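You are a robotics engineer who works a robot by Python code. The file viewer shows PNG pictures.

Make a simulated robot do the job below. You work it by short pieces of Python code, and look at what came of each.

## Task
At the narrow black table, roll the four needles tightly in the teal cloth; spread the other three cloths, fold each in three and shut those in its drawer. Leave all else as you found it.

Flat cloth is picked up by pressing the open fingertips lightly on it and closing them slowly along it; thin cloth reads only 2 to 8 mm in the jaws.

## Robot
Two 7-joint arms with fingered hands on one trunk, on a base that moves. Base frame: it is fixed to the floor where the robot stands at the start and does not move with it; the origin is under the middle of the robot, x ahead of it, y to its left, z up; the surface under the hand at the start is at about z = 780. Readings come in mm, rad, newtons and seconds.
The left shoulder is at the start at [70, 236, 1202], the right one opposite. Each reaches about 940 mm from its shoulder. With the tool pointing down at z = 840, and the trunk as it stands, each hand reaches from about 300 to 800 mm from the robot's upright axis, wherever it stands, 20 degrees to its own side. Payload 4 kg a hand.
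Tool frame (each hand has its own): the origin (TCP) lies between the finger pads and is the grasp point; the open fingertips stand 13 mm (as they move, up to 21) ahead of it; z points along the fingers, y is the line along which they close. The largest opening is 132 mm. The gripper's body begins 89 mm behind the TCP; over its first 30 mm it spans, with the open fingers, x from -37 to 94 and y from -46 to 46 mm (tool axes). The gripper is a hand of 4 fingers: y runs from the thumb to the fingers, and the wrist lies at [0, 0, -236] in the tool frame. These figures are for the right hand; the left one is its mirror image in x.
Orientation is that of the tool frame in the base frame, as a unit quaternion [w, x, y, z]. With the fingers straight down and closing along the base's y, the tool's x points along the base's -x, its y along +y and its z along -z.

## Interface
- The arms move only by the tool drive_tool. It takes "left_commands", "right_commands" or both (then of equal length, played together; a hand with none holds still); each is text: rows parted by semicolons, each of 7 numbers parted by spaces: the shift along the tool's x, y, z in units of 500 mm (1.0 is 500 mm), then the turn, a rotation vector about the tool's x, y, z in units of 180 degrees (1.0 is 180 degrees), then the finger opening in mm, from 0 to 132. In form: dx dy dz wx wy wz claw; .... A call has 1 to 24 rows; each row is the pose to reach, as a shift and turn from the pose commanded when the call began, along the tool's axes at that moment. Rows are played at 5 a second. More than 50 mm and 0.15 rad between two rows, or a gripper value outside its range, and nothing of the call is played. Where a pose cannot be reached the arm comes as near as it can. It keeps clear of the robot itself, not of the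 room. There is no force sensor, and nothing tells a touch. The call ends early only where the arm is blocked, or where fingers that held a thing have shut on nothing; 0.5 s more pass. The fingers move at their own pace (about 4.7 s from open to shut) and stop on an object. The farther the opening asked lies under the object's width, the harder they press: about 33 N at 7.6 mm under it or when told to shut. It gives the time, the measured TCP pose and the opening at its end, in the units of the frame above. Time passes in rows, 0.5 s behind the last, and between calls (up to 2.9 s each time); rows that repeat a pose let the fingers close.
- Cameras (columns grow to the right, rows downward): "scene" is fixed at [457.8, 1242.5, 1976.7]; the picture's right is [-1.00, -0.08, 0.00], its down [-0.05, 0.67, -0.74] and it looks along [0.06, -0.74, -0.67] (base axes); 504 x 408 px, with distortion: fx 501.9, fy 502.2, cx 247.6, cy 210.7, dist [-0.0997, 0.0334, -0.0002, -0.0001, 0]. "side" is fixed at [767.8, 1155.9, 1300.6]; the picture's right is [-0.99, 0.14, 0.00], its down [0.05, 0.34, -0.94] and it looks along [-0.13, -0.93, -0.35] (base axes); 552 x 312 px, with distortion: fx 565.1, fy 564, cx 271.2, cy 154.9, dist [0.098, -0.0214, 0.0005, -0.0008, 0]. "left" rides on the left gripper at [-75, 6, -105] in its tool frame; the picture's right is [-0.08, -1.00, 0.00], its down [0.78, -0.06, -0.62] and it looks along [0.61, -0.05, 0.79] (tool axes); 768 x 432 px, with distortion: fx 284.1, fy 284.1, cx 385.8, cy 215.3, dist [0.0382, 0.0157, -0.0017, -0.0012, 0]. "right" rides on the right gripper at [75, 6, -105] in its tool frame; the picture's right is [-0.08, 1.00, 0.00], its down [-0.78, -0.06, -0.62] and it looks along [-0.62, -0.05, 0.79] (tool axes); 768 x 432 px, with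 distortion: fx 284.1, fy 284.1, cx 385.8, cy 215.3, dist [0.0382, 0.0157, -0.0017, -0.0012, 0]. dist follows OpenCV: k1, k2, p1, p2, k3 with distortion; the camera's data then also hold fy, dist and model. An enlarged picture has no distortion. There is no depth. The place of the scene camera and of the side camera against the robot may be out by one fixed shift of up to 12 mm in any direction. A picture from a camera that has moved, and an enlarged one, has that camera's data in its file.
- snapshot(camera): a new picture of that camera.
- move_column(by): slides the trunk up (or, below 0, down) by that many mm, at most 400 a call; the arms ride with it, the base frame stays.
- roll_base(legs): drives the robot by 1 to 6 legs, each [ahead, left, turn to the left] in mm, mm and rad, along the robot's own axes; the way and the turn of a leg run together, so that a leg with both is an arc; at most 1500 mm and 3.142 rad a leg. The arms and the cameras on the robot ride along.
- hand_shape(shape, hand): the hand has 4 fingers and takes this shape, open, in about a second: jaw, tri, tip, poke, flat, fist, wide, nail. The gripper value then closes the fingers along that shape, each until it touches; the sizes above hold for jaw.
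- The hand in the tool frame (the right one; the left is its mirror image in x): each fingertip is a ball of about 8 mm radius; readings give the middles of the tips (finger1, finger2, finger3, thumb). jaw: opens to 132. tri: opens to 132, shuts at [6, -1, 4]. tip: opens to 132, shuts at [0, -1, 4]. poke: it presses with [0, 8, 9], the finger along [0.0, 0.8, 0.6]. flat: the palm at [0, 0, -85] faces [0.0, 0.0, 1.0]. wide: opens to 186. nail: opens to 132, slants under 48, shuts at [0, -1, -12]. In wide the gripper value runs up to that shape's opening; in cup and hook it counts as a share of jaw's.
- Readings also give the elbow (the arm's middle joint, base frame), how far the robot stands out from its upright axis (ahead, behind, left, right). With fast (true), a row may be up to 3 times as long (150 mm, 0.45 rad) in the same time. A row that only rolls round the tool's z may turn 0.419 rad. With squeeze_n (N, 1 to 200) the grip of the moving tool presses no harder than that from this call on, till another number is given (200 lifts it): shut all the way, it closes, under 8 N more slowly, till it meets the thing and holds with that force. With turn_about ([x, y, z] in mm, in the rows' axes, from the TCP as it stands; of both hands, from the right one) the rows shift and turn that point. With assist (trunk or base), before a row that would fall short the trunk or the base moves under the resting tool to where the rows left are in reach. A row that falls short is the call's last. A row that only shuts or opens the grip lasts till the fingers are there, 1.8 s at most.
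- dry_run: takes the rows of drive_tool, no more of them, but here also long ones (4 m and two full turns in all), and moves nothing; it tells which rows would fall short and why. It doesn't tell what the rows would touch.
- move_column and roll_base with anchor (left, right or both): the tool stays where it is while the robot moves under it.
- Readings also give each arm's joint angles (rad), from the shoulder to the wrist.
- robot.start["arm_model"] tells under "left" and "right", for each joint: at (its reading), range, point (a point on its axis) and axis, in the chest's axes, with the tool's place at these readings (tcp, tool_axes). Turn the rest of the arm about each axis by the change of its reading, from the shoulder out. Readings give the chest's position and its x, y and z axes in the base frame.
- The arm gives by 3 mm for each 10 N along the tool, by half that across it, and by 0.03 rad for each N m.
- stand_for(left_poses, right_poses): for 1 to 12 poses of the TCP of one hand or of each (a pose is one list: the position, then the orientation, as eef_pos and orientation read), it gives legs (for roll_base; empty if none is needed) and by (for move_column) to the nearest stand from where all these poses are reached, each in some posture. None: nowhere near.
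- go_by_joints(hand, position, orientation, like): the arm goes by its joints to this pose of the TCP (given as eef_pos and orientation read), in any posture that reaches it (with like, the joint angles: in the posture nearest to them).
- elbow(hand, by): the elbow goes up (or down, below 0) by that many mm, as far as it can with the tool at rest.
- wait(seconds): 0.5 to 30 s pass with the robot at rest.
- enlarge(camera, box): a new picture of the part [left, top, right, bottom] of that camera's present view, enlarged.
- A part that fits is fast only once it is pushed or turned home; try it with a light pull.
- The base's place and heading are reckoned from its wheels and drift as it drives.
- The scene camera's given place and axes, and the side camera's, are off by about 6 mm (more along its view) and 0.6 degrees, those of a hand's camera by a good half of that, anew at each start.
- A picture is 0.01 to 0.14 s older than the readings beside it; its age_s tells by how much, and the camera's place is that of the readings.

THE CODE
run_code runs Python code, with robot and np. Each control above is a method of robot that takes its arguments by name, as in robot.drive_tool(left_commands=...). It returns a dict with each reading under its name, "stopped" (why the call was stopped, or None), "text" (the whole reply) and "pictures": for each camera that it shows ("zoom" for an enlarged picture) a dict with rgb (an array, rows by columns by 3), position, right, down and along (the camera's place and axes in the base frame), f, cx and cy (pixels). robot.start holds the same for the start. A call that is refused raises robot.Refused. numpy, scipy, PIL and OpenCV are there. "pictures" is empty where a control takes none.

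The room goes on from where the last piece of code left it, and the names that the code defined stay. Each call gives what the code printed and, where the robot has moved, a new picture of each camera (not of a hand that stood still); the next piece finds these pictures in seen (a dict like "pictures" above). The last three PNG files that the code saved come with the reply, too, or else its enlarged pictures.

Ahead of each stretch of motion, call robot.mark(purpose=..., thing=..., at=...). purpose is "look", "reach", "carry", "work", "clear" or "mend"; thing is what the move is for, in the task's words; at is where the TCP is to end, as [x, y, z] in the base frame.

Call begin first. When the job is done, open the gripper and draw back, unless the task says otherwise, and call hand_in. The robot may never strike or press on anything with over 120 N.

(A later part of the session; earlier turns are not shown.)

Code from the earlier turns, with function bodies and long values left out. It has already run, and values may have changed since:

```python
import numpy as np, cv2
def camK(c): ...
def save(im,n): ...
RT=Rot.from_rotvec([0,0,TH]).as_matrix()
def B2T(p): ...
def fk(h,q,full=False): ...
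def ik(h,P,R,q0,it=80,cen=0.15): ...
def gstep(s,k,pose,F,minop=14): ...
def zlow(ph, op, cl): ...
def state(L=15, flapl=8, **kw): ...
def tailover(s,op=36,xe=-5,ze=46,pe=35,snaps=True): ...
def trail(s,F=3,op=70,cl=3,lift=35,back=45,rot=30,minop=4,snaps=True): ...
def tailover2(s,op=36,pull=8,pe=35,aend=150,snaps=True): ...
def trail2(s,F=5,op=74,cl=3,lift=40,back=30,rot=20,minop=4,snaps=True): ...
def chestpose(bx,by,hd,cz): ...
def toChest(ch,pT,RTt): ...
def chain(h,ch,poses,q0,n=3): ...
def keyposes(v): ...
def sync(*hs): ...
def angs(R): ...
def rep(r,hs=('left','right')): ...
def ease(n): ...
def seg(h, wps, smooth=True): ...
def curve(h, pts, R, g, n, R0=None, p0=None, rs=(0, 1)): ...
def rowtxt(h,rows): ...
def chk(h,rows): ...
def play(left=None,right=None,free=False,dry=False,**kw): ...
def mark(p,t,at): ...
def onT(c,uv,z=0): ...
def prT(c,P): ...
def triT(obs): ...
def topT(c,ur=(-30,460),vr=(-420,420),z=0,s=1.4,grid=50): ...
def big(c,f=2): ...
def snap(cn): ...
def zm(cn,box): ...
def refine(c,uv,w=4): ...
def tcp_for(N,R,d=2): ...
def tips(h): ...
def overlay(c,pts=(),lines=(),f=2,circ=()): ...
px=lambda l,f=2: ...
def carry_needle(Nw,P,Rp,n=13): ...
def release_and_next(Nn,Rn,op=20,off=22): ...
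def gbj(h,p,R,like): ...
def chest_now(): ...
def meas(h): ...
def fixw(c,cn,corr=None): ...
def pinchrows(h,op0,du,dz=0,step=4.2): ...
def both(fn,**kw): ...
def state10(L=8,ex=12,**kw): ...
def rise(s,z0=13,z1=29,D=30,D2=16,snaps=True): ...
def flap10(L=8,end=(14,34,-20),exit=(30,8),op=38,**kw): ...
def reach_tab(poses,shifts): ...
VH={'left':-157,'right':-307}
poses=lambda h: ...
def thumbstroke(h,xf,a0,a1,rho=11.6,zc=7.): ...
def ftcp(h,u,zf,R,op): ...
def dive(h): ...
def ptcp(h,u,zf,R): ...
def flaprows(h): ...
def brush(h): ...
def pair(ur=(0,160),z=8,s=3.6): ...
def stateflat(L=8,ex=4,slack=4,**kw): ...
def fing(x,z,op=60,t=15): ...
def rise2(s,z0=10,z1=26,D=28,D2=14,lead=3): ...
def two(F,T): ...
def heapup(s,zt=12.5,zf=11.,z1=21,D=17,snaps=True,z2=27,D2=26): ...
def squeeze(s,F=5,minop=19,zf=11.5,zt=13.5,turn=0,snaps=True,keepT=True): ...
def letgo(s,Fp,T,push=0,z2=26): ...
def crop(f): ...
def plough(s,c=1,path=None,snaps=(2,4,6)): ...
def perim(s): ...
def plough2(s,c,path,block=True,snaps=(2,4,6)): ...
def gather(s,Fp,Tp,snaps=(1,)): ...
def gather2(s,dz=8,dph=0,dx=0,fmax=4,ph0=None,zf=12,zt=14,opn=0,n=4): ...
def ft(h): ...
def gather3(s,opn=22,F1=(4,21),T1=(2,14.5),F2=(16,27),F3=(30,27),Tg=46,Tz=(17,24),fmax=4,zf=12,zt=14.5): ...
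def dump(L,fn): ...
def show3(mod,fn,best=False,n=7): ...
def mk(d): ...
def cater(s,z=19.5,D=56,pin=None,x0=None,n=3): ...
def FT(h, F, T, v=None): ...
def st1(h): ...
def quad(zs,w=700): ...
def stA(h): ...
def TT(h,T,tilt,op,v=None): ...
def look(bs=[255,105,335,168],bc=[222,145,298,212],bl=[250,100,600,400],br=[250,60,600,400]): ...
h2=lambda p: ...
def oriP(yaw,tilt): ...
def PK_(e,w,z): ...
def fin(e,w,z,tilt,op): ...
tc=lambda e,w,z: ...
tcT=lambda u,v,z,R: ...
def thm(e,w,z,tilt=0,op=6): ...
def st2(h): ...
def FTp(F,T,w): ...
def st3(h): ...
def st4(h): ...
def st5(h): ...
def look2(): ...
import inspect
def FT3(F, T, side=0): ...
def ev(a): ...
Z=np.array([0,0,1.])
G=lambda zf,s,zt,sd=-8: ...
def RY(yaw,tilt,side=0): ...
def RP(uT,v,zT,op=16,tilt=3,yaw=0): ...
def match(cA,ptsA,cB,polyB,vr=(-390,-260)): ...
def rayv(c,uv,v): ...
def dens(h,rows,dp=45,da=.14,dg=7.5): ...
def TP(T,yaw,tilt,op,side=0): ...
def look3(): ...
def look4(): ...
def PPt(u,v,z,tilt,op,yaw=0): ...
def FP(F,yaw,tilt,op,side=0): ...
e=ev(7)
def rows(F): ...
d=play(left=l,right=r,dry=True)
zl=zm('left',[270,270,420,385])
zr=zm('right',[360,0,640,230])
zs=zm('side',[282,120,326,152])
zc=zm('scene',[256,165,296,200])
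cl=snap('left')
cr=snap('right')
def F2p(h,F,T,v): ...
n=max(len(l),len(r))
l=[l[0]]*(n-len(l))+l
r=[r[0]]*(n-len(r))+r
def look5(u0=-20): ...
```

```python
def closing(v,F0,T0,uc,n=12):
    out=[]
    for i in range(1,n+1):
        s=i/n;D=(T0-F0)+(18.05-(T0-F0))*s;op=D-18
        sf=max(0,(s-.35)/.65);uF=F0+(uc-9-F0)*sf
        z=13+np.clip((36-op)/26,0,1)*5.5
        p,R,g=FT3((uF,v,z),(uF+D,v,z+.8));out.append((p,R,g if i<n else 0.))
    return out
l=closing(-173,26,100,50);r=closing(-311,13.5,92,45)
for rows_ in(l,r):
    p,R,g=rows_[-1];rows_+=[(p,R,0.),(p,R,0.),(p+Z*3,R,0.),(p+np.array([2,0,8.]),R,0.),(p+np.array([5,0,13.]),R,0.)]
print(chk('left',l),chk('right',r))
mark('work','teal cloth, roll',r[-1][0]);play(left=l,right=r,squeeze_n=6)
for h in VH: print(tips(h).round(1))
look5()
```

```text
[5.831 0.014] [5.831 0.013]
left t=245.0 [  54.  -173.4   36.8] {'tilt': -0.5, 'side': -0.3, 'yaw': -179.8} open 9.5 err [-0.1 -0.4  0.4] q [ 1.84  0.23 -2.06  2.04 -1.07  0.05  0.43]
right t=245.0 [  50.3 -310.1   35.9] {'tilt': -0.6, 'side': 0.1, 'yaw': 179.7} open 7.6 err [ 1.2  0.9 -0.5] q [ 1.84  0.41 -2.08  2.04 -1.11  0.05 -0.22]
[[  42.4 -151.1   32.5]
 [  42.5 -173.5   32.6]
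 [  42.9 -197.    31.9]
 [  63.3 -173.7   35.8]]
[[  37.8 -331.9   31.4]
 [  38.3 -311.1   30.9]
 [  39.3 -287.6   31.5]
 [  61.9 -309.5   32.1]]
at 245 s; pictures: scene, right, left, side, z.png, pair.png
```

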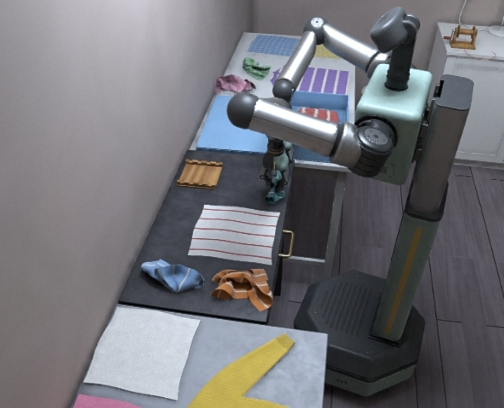

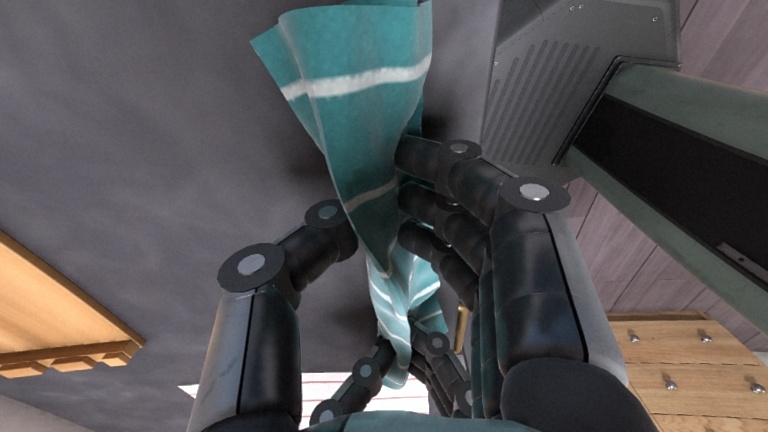

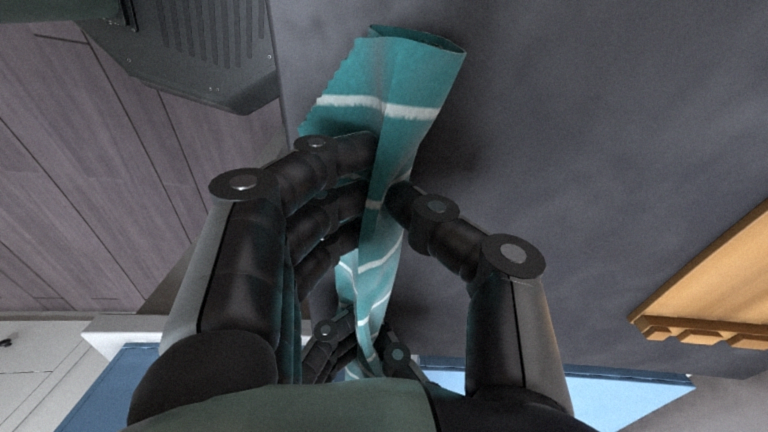

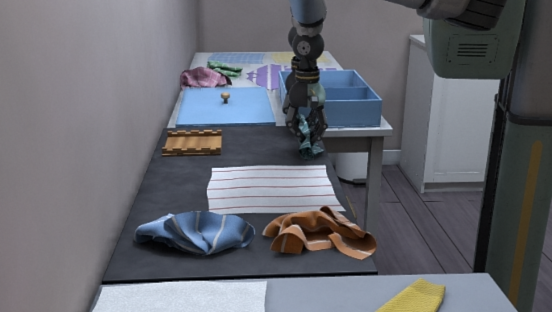

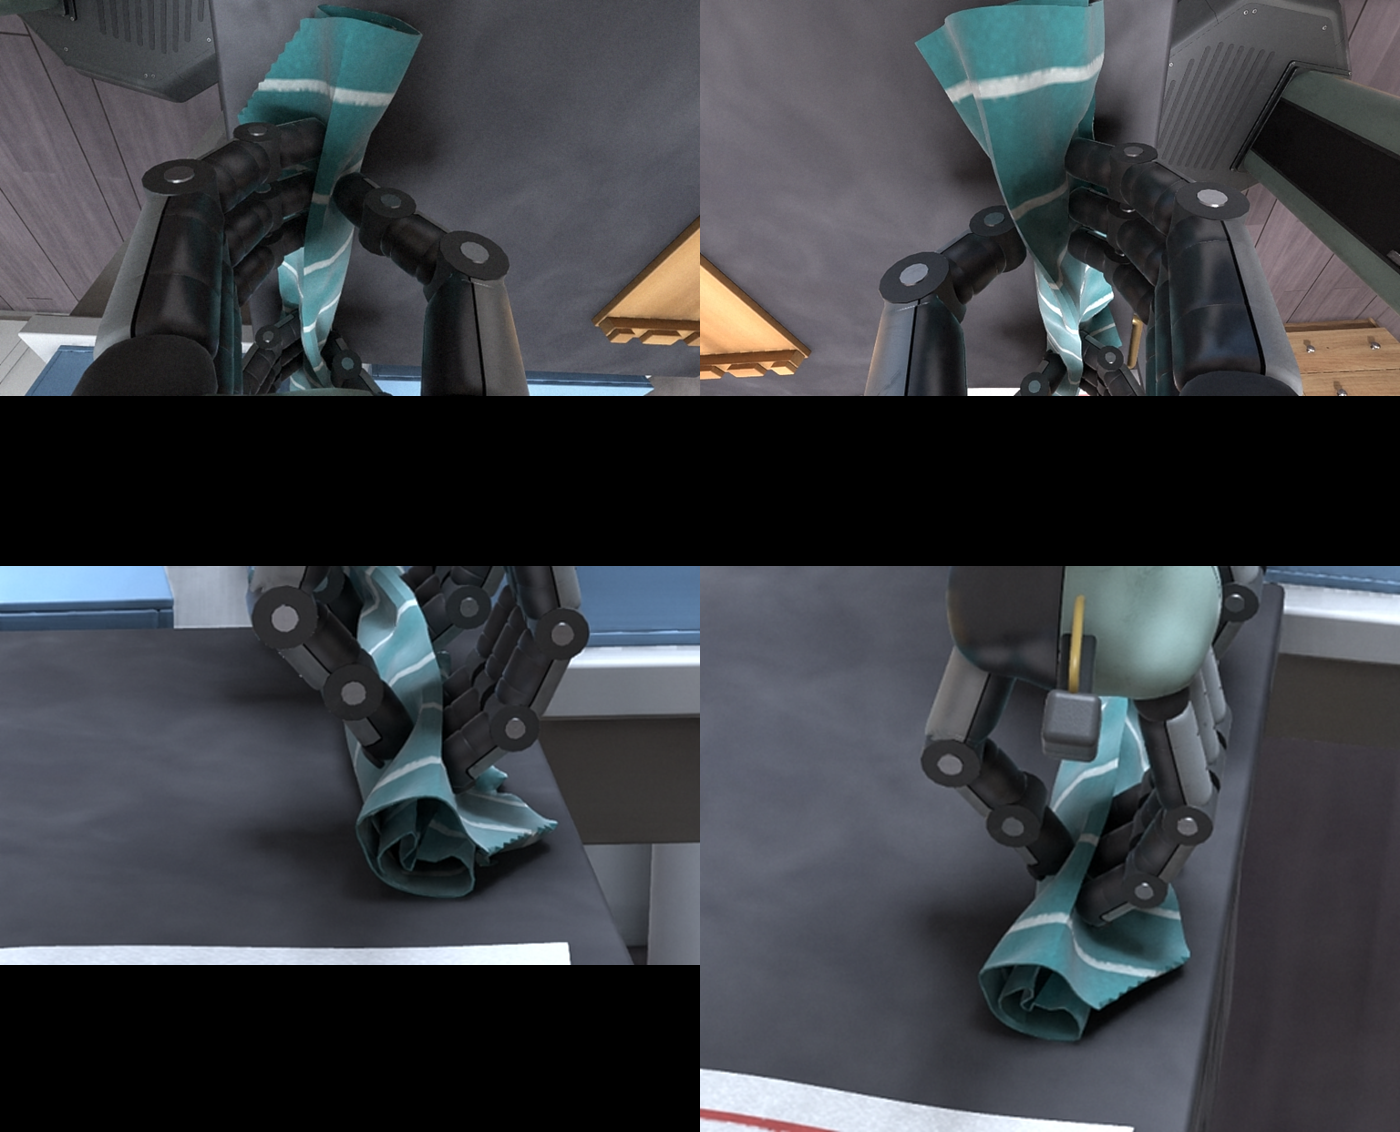

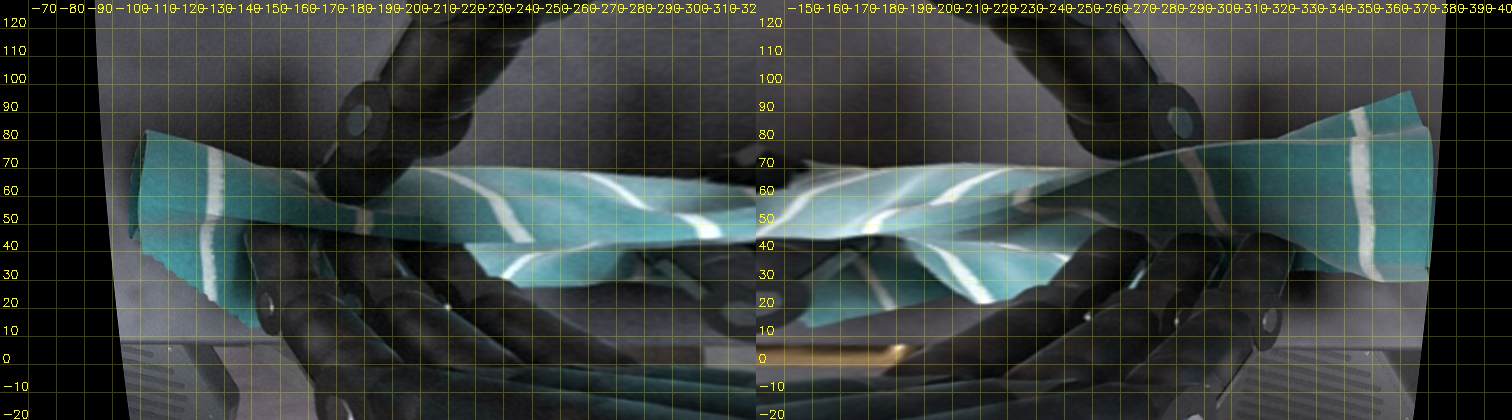

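```python
def path(v,uE,tE,zE=46,n=12):
    out=[]
    for s in ease(n):
        out.append(PPt(55+(uE-55)*s,v,32+(zE-32)*min(1,2*s),tE*s,0))
    return out
for uE,tE in[(190,55),(200,65),(215,72)]:
    print(uE,tE);d=play(left=path(-173,uE,tE,n=16),right=path(-311,uE,tE,n=16),dry=True)
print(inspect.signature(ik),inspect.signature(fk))
print({h:[np.round(j['range'],2).tolist() for j in robot.start['arm_model'][h]['joints']] if 'joints' in robot.start['arm_model'][h] else list(robot.start['arm_model'][h]) for h in VH})
```

```text
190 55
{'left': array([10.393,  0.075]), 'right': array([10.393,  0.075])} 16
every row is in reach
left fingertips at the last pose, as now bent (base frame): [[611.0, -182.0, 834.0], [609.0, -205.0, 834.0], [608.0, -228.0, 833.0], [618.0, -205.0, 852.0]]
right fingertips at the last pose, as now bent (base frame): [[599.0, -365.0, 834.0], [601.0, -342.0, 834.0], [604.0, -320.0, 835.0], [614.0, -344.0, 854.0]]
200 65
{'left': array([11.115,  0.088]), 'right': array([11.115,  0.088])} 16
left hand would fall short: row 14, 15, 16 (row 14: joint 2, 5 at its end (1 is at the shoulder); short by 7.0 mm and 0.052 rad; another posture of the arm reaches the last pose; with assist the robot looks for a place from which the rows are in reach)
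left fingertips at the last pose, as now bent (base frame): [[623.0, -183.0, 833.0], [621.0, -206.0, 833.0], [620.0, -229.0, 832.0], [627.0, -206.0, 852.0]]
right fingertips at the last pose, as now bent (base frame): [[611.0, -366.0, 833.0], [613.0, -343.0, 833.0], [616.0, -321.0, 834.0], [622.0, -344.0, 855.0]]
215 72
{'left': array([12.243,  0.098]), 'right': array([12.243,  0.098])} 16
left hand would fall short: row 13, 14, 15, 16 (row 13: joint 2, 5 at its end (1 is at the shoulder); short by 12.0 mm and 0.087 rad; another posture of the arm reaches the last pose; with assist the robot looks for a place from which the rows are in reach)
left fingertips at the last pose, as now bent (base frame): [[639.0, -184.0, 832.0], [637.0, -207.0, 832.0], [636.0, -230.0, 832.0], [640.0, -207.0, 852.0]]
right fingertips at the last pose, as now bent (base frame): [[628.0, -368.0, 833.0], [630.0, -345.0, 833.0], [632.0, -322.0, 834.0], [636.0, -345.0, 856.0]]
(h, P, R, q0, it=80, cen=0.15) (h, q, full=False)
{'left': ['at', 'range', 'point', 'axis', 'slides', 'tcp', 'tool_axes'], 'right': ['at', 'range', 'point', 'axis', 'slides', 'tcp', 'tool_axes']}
at 245 s; pictures: scene, side
```

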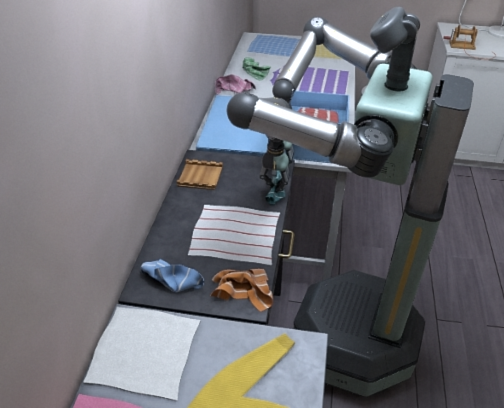

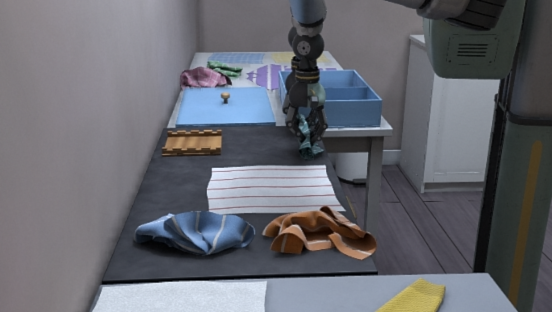

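```python
for uE,tE in[(218,62),(215,59),(212,57)]:
    l=path(-173,uE,tE,50,15);r=path(-311,uE,tE,50,15)
    d=robot.dry_run(left_commands=rowtxt('left',l),right_commands=rowtxt('right',r));print(uE,tE,d['text'][:200])
    if 'every row is in reach' in d['text']: break
mark('carry','teal cloth, roll',r[-1][0]);play(left=l,right=r,squeeze_n=6)
for h in VH: print(tips(h).round(1))
save(quad([zm('left',[200,20,540,385]),zm('right',[240,0,560,380]),zm('side',[215,112,285,168]),zm('scene',[205,155,262,210])]),'z.png')
```

```text
218 62 every row is in reach
left fingertips at the last pose, as now bent (base frame): [[640.0, -184.0, 837.0], [638.0, -207.0, 837.0], [637.0, -230.0, 837.0], [645.0, -207.0, 856.0]]
right fingertips at t
left t=249.1 [ 211.8 -172.8   52.3] {'tilt': 61.3, 'side': 0.1, 'yaw': -179.4} open 4.1 err [-1.3  0.2  0.8] q [ 1.83 -0.39 -2.54  1.92 -1.47 -0.7   1.23]
right t=249.1 [ 213.6 -310.6   51.9] {'tilt': 62.1, 'side': -0.3, 'yaw': 179.5} open 0.0 err [0.5 0.4 0.4] q [ 1.75  0.37 -2.52  2.06  0.06 -1.19 -0.85]
[[ 211.6 -149.7   43.2]
 [ 211.8 -172.7   40.9]
 [ 211.3 -196.6   44.1]
 [ 216.8 -173.3   57.6]]
[[ 217.3 -333.3   49.6]
 [ 216.4 -311.    43.3]
 [ 216.6 -288.1   50.4]
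 [ 221.8 -310.7   61. ]]
at 249 s; pictures: scene, right, left, side, z.png
```

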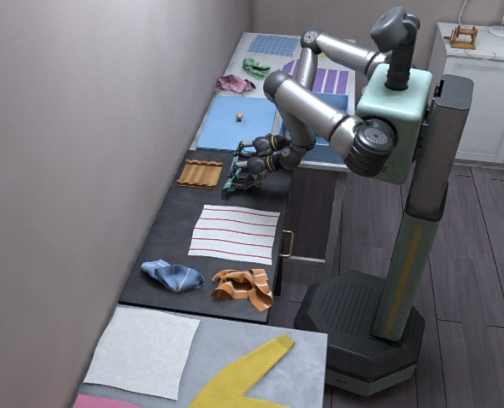

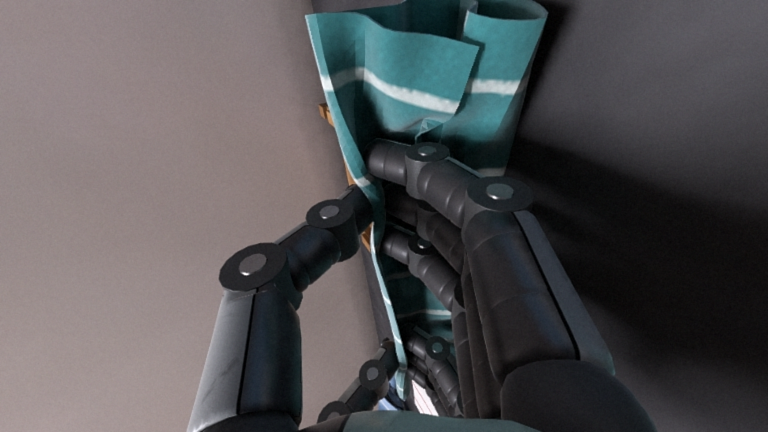

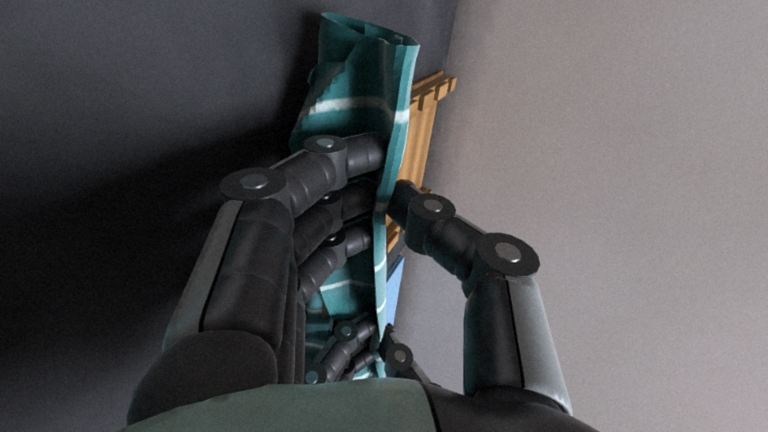

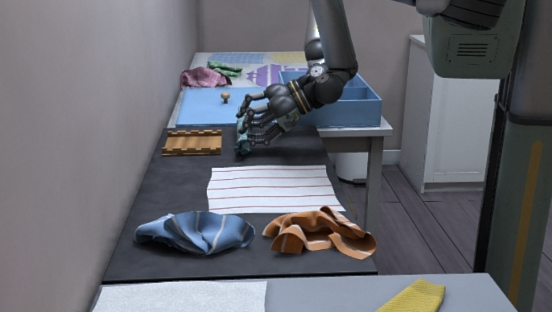

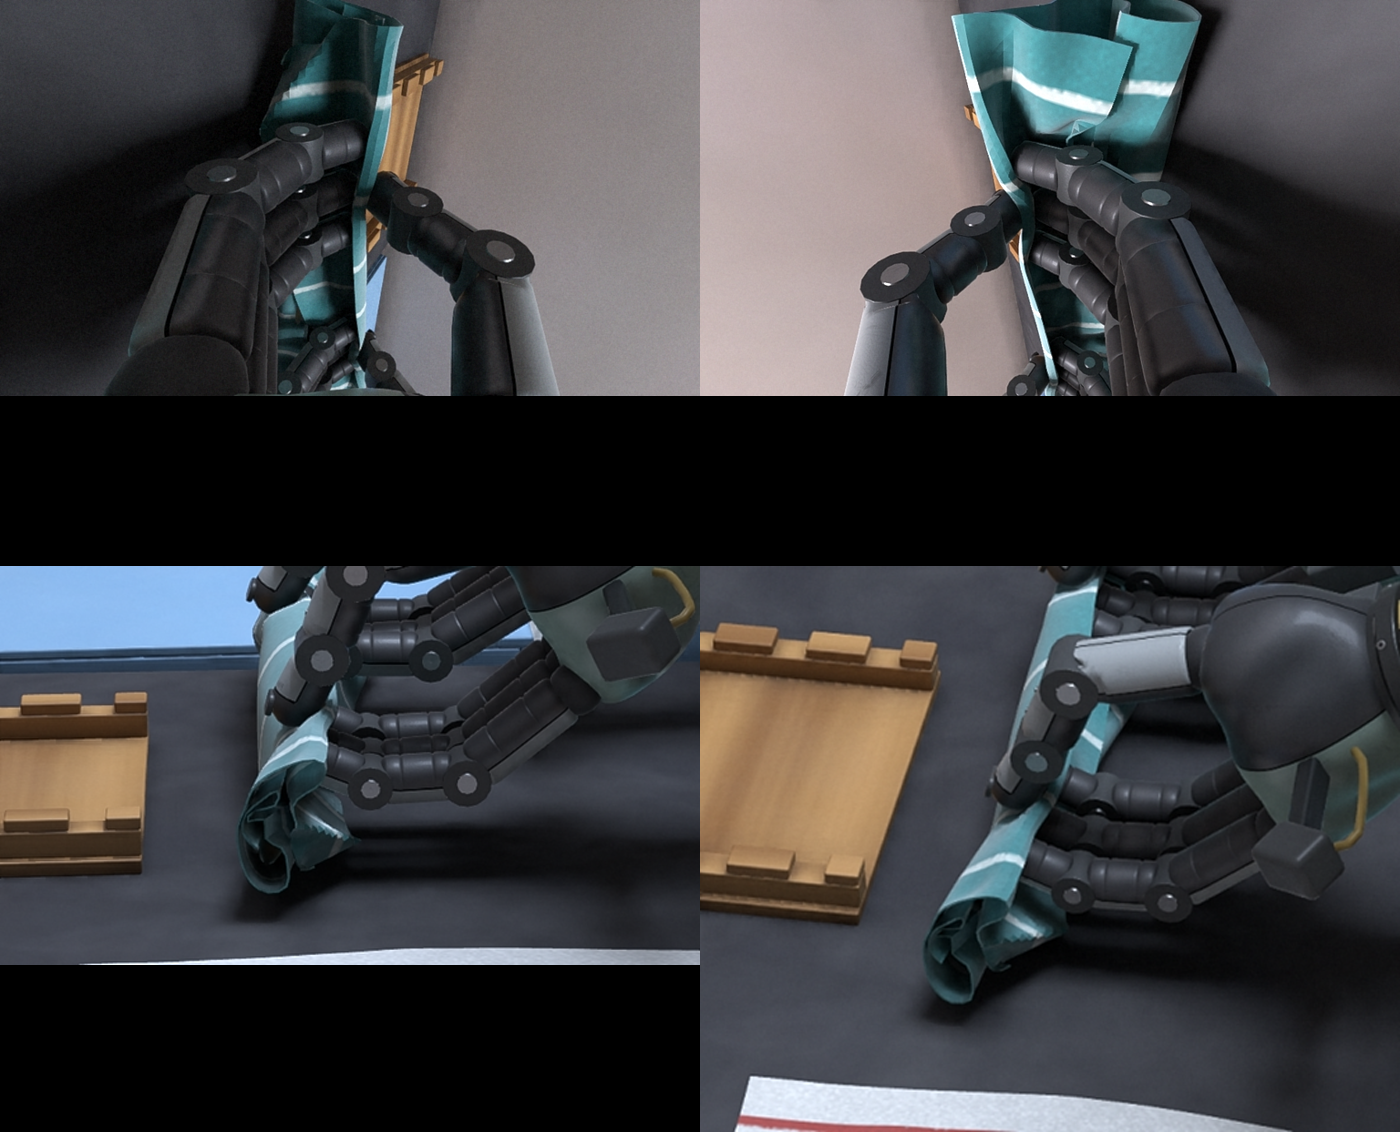

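```python
zs=zm('side',[226,138,262,168]);zc=zm('scene',[214,180,246,206]);zl=zm('left',[270,0,440,170]);zr=zm('right',[290,0,570,190]);zl2=zm('left',[280,240,420,385]);zr2=zm('right',[380,260,480,415])
save(quad([zs,zc],768),'a.png');save(quad([zl,zr,zl2,zr2],768),'b.png')
```

```text
at 249 s; pictures: a.png, b.png
```

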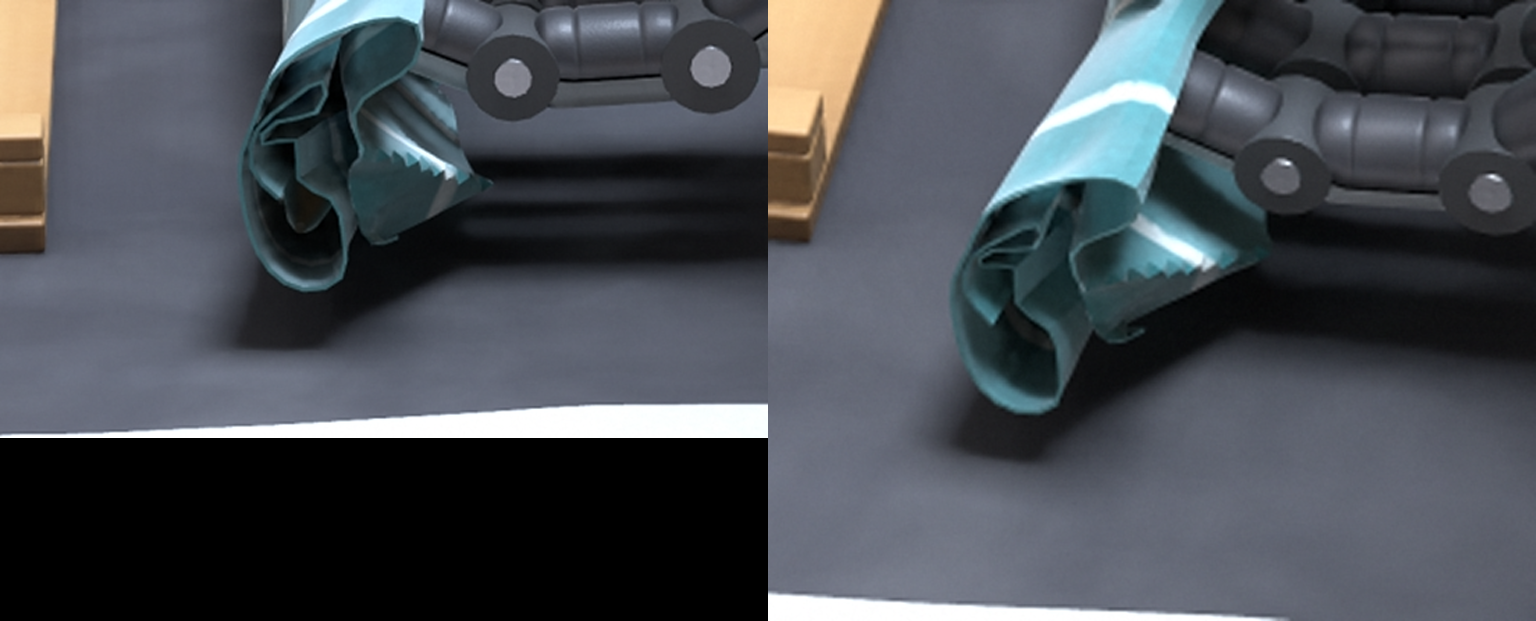

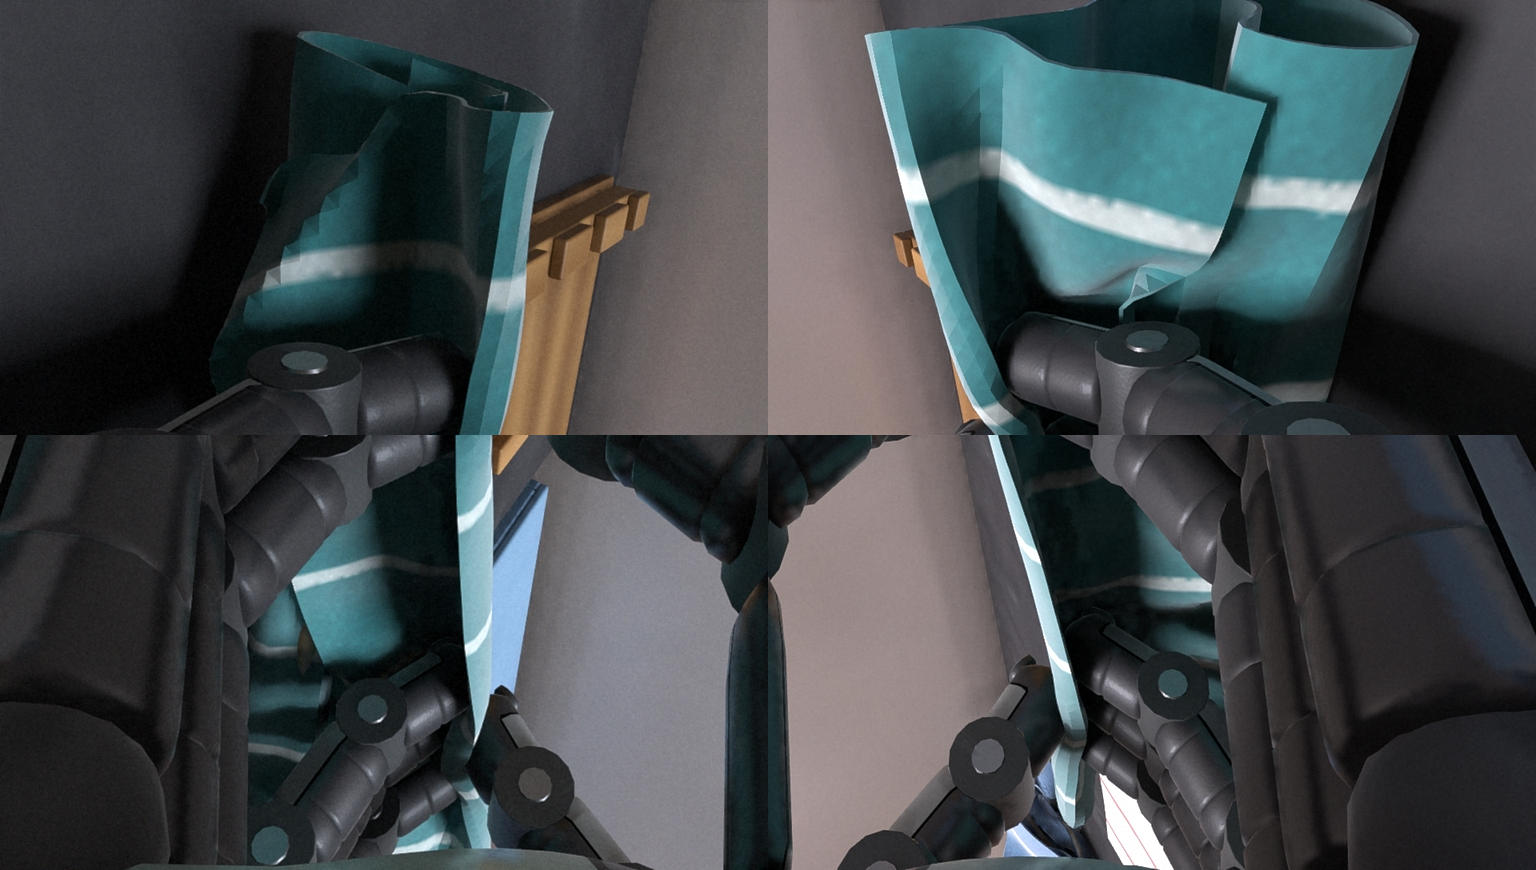

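```python
def rayu(c,uv,u):
    A=np.ravel(onT(c,uv,0));Pc=B2T(c['position']);t=(u-Pc[0])/(A[0]-Pc[0]);return Pc+t*(A-Pc)
def ray(c,uv):
    d=np.array(c['along'])+(uv[0]-c['cx'])/c['f']*np.array(c['right'])+(uv[1]-c['cy'])/c['f']*np.array(c['down']);return B2T(c['position']),d@RT
def hit(c,uv,ax,val):
    P,d=ray(c,uv);return (P+d*(val-P[ax])/d[ax]).round(1)
for n,p_ in[('R corner',(1266-768,102)),('R hem',(1210-768,262)),('R pouch',(1418-768,40)),('R pouch2',(1335-768,370)),('R inner top',(1240-768,25))]:
    print(n,[hit(zr,p_,0,u).tolist() for u in(215,225,235)])
for n,p_ in[('mid hem',(295,585-435)),('mid hem2',(325,660-435)),('pouch',(250,625-435))]:
    print(n,[hit(zl2,p_,0,u).tolist() for u in(205,215,225,235)])
k=552/768;k2=504/768
print('L tip',triT([(zs,np.array((492,185))*k),(zc,np.array((1268-768,248))*k2)]))
print('L pouch',triT([(zs,np.array((310,290))*k),(zc,np.array((1035-768,413))*k2)]))
print('L corner',triT([(zs,np.array((385,243))*k),(zc,np.array((1120-768,342))*k2)]))
```

```text
R corner [[215.0, -365.6, 6.2], [225.0, -363.5, -3.2], [235.0, -361.4, -12.5]]
R hem [[215.0, -341.7, 15.8], [225.0, -337.1, 7.5], [235.0, -332.4, -0.8]]
R pouch [[215.0, -370.4, -27.5], [225.0, -368.7, -40.4], [235.0, -367.1, -53.2]]
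R pouch2 [[215.0, -307.6, -22.6], [225.0, -299.3, -35.0], [235.0, -291.1, -47.3]]
R inner top [[215.0, -376.7, 12.8], [225.0, -375.7, 4.1], [235.0, -374.7, -4.5]]
mid hem [[205.0, -249.8, 19.4], [215.0, -267.3, 10.3], [225.0, -284.8, 1.2], [235.0, -302.3, -7.9]]
mid hem2 [[205.0, -272.2, 26.4], [215.0, -292.2, 18.1], [225.0, -312.3, 9.8], [235.0, -332.3, 1.5]]
pouch [[205.0, -275.6, 4.3], [215.0, -296.0, -6.5], [225.0, -316.5, -17.3], [235.0, -336.9, -28.1]]
L tip (array([-483.1, 1197.9,   45.7]), [374.5, 374.5])
L pouch (array([-483.8, 1197.1,   44.9]), [374.2, 374.2])
L corner (array([-483.6, 1197.4,   45.2]), [374.3, 374.3])
at 249 s; pictures: none, as the robot has not moved
```

```python
def ray(c,uv):
    K,d,R,p=camK(c)
    uv=np.atleast_2d(np.array(uv,float))
    n=cv2.undistortPointsIter(uv.reshape(-1,1,2),K,d,None,None,(cv2.TERM_CRITERIA_COUNT|cv2.TERM_CRITERIA_EPS,50,1e-9)).reshape(-1,2)
    v=np.c_[n,np.ones(len(n))]@R
    return p,v/np.linalg.norm(v,axis=1,keepdims=True)
def hit(c,uv,ax,val):
    P,d=ray(c,uv);P=B2T(P);d=d[0]@RT;return (P+d*(val-P[ax])/d[ax]).round(1)
for n,p_ in[('R corner',(1266-768,102)),('R hem',(1210-768,262)),('R pouch',(1418-768,40)),('R pouch2',(1335-768,370)),('R inner top',(1240-768,25))]:
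    print(n,[hit(zr,p_,0,u).tolist() for u in(195,205,215,225)])
for n,p_ in[('mid hem',(295,585-435)),('mid hem2',(325,660-435)),('pouch',(250,625-435))]:
    print(n,[hit(zl2,p_,0,u).tolist() for u in(195,205,215,225)])
k=552/768;k2=504/768
print('L tip',triT([(zs,np.array((492,185))*k),(zc,np.array((1268-768,248))*k2)]))
print('L pouch',triT([(zs,np.array((310,290))*k),(zc,np.array((1035-768,413))*k2)]))
print('L corner',triT([(zs,np.array((385,243))*k),(zc,np.array((1120-768,342))*k2)]))
print(B2T(zr['position']),B2T(zl['position']))
```

```text
R corner [[195.0, -369.9, 24.8], [205.0, -367.7, 15.5], [215.0, -365.6, 6.2], [225.0, -363.5, -3.2]]
R hem [[195.0, -351.0, 32.4], [205.0, -346.3, 24.1], [215.0, -341.7, 15.8], [225.0, -337.1, 7.5]]
R pouch [[195.0, -373.6, -1.7], [205.0, -372.0, -14.6], [215.0, -370.4, -27.5], [225.0, -368.7, -40.4]]
R pouch2 [[195.0, -324.0, 2.1], [205.0, -315.8, -10.3], [215.0, -307.6, -22.6], [225.0, -299.3, -35.0]]
R inner top [[195.0, -378.6, 30.0], [205.0, -377.6, 21.4], [215.0, -376.7, 12.8], [225.0, -375.7, 4.1]]
mid hem [[195.0, -232.3, 28.5], [205.0, -249.8, 19.4], [215.0, -267.3, 10.3], [225.0, -284.8, 1.2]]
mid hem2 [[195.0, -252.2, 34.7], [205.0, -272.2, 26.4], [215.0, -292.2, 18.1], [225.0, -312.3, 9.8]]
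pouch [[195.0, -255.2, 15.1], [205.0, -275.6, 4.3], [215.0, -296.0, -6.5], [225.0, -316.5, -17.3]]
L tip (array([ 195.2, -151.3,   13.3]), [0.4, 0.4])
L pouch (array([ 226.1, -109.1,   10. ]), [0.7, 0.7])
L corner (array([ 214.2, -124.3,   13.1]), [0.4, 0.4])
[ 119.967 -385.767   94.827] [116.277 -94.449 100.031]
at 249 s; pictures: none, as the robot has not moved
```

```python
def path2(v,a,b,n):
    return [PPt(*(lambda x:(x[0],v,x[1],x[2]))(np.array(a)+(np.array(b)-np.array(a))*s),0) for s in ease(n)]
l=path2(-173,(218,50,62),(196,45,-8),15);r=path2(-311,(218,50,62),(194,48,-8),15)
d=robot.dry_run(left_commands=rowtxt('left',l),right_commands=rowtxt('right',r));print(d['text'][:300],chk('left',l))
if 'every row is in reach' in d['text']:
    mark('mend','teal cloth, roll',r[-1][0]);play(left=l,right=r,squeeze_n=10)
    for h in VH: print(tips(h).round(1))
    save(quad([zm('left',[240,20,520,385]),zm('right',[260,0,560,380]),zm('side',[222,116,286,168]),zm('scene',[210,160,262,210])]),'z.png')
```

```text
every row is in reach
left fingertips at the last pose, as now bent (base frame): [[614.0, -182.0, 845.0], [610.0, -205.0, 844.0], [611.0, -228.0, 845.0], [628.0, -206.0, 845.0]]
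right fingertips at the last pose, as now bent (base frame): [[610.0, -366.0, 848.0], [606.0, -343.0, 847.0], [614.0, -32 [1.445 0.102]
left t=252.7 [ 193.2 -171.8   51. ] {'tilt': -8.5, 'side': -0.4, 'yaw': -180.0} open 1.9 err [-2.5  1.2  0.9] q [ 1.85  0.22 -2.16  1.5  -1.06  0.45 -0.05]
right t=252.7 [ 195.7 -309.    53.5] {'tilt': -7.9, 'side': 0.1, 'yaw': 180.0} open 0.0 err [2.  2.  0.4] q [ 1.76  0.12 -2.07  1.24 -1.27  0.43 -0.7 ]
[[ 188.7 -148.6   48.5]
 [ 181.7 -172.4   46.6]
 [ 186.5 -193.9   48.3]
 [ 199.8 -171.7   49.4]]
[[ 197.2 -332.5   50.3]
 [ 187.8 -308.6   47.8]
 [ 196.9 -285.9   49.9]
 [ 204.7 -308.8   49.6]]
at 253 s; pictures: scene, right, left, side, z.png
```

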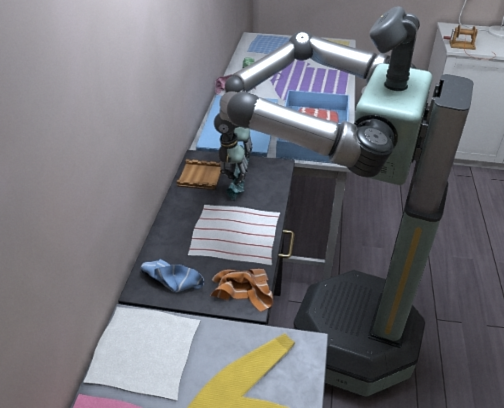

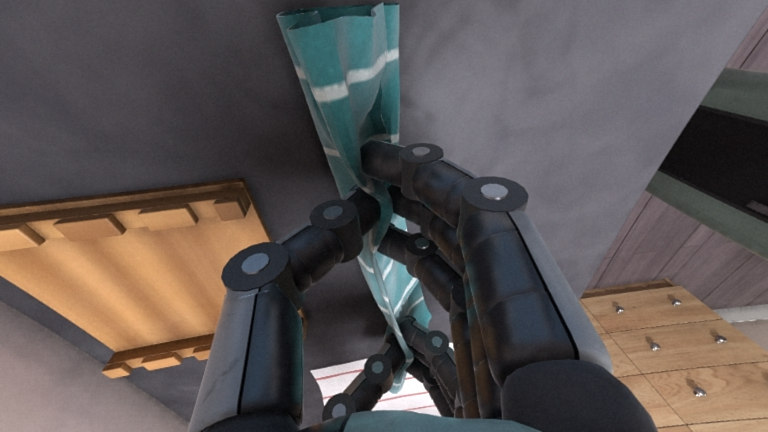

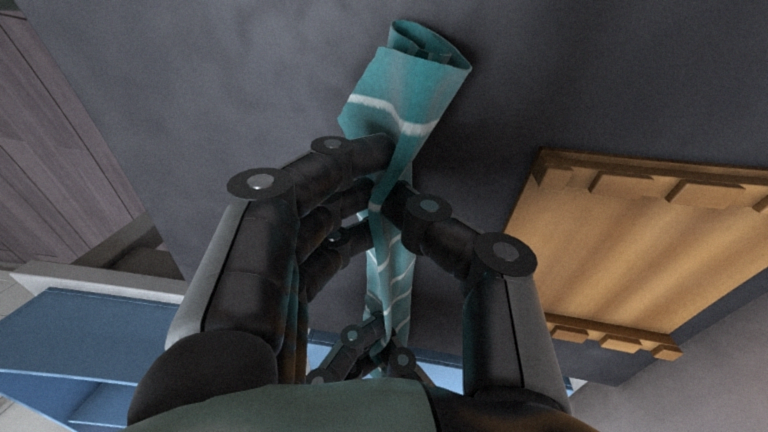

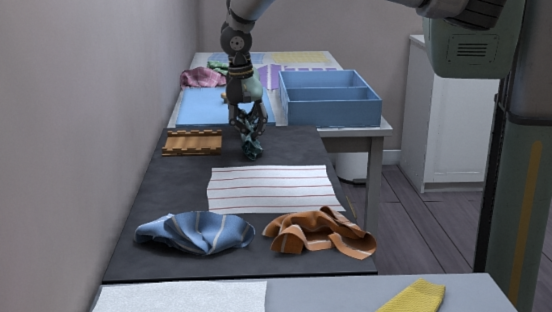

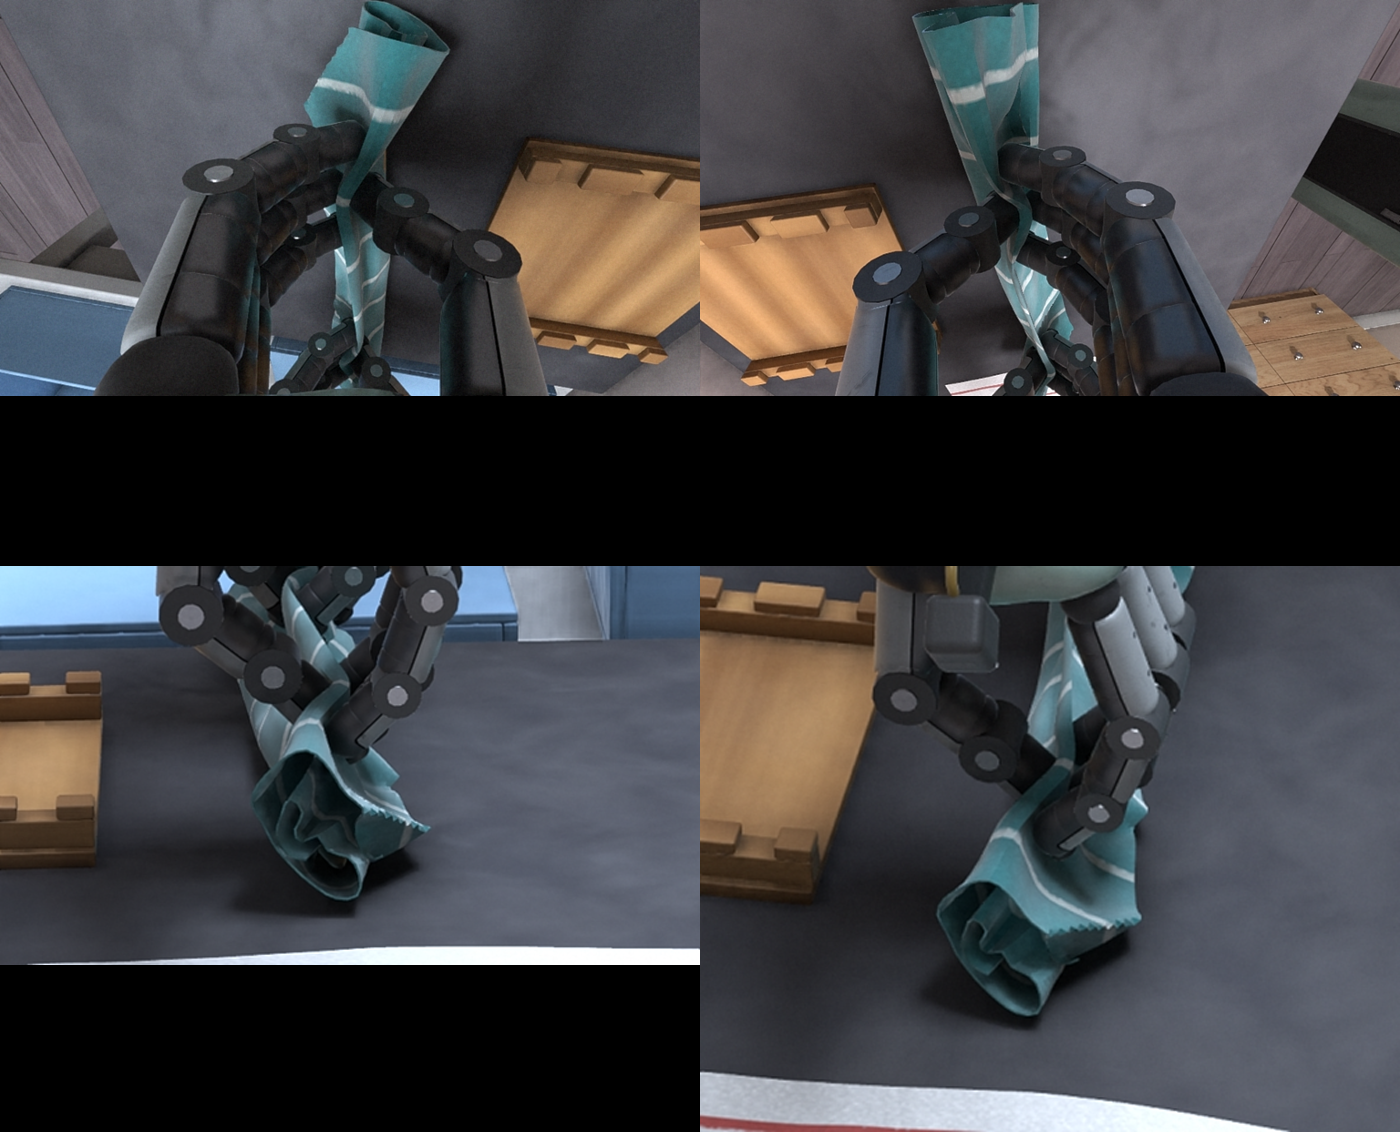

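```python
zs=zm('side',[236,138,272,168]);zc=zm('scene',[220,180,252,206]);zl=zm('left',[320,0,490,170]);zr=zm('right',[260,0,430,180]);zl2=zm('left',[350,230,430,380]);zr2=zm('right',[350,210,450,380])
save(quad([zs,zc],768),'a.png');save(quad([zl,zr,zl2,zr2],768),'b.png')
cl=snap('left');cr=snap('right')
save(np.hstack([topT(cl,(140,270),(-330,-60),8,2.8,10),topT(cr,(140,270),(-410,-140),8,2.8,10)]),'pair.png')
```

```text
at 258 s; pictures: a.png, b.png, pair.png
```

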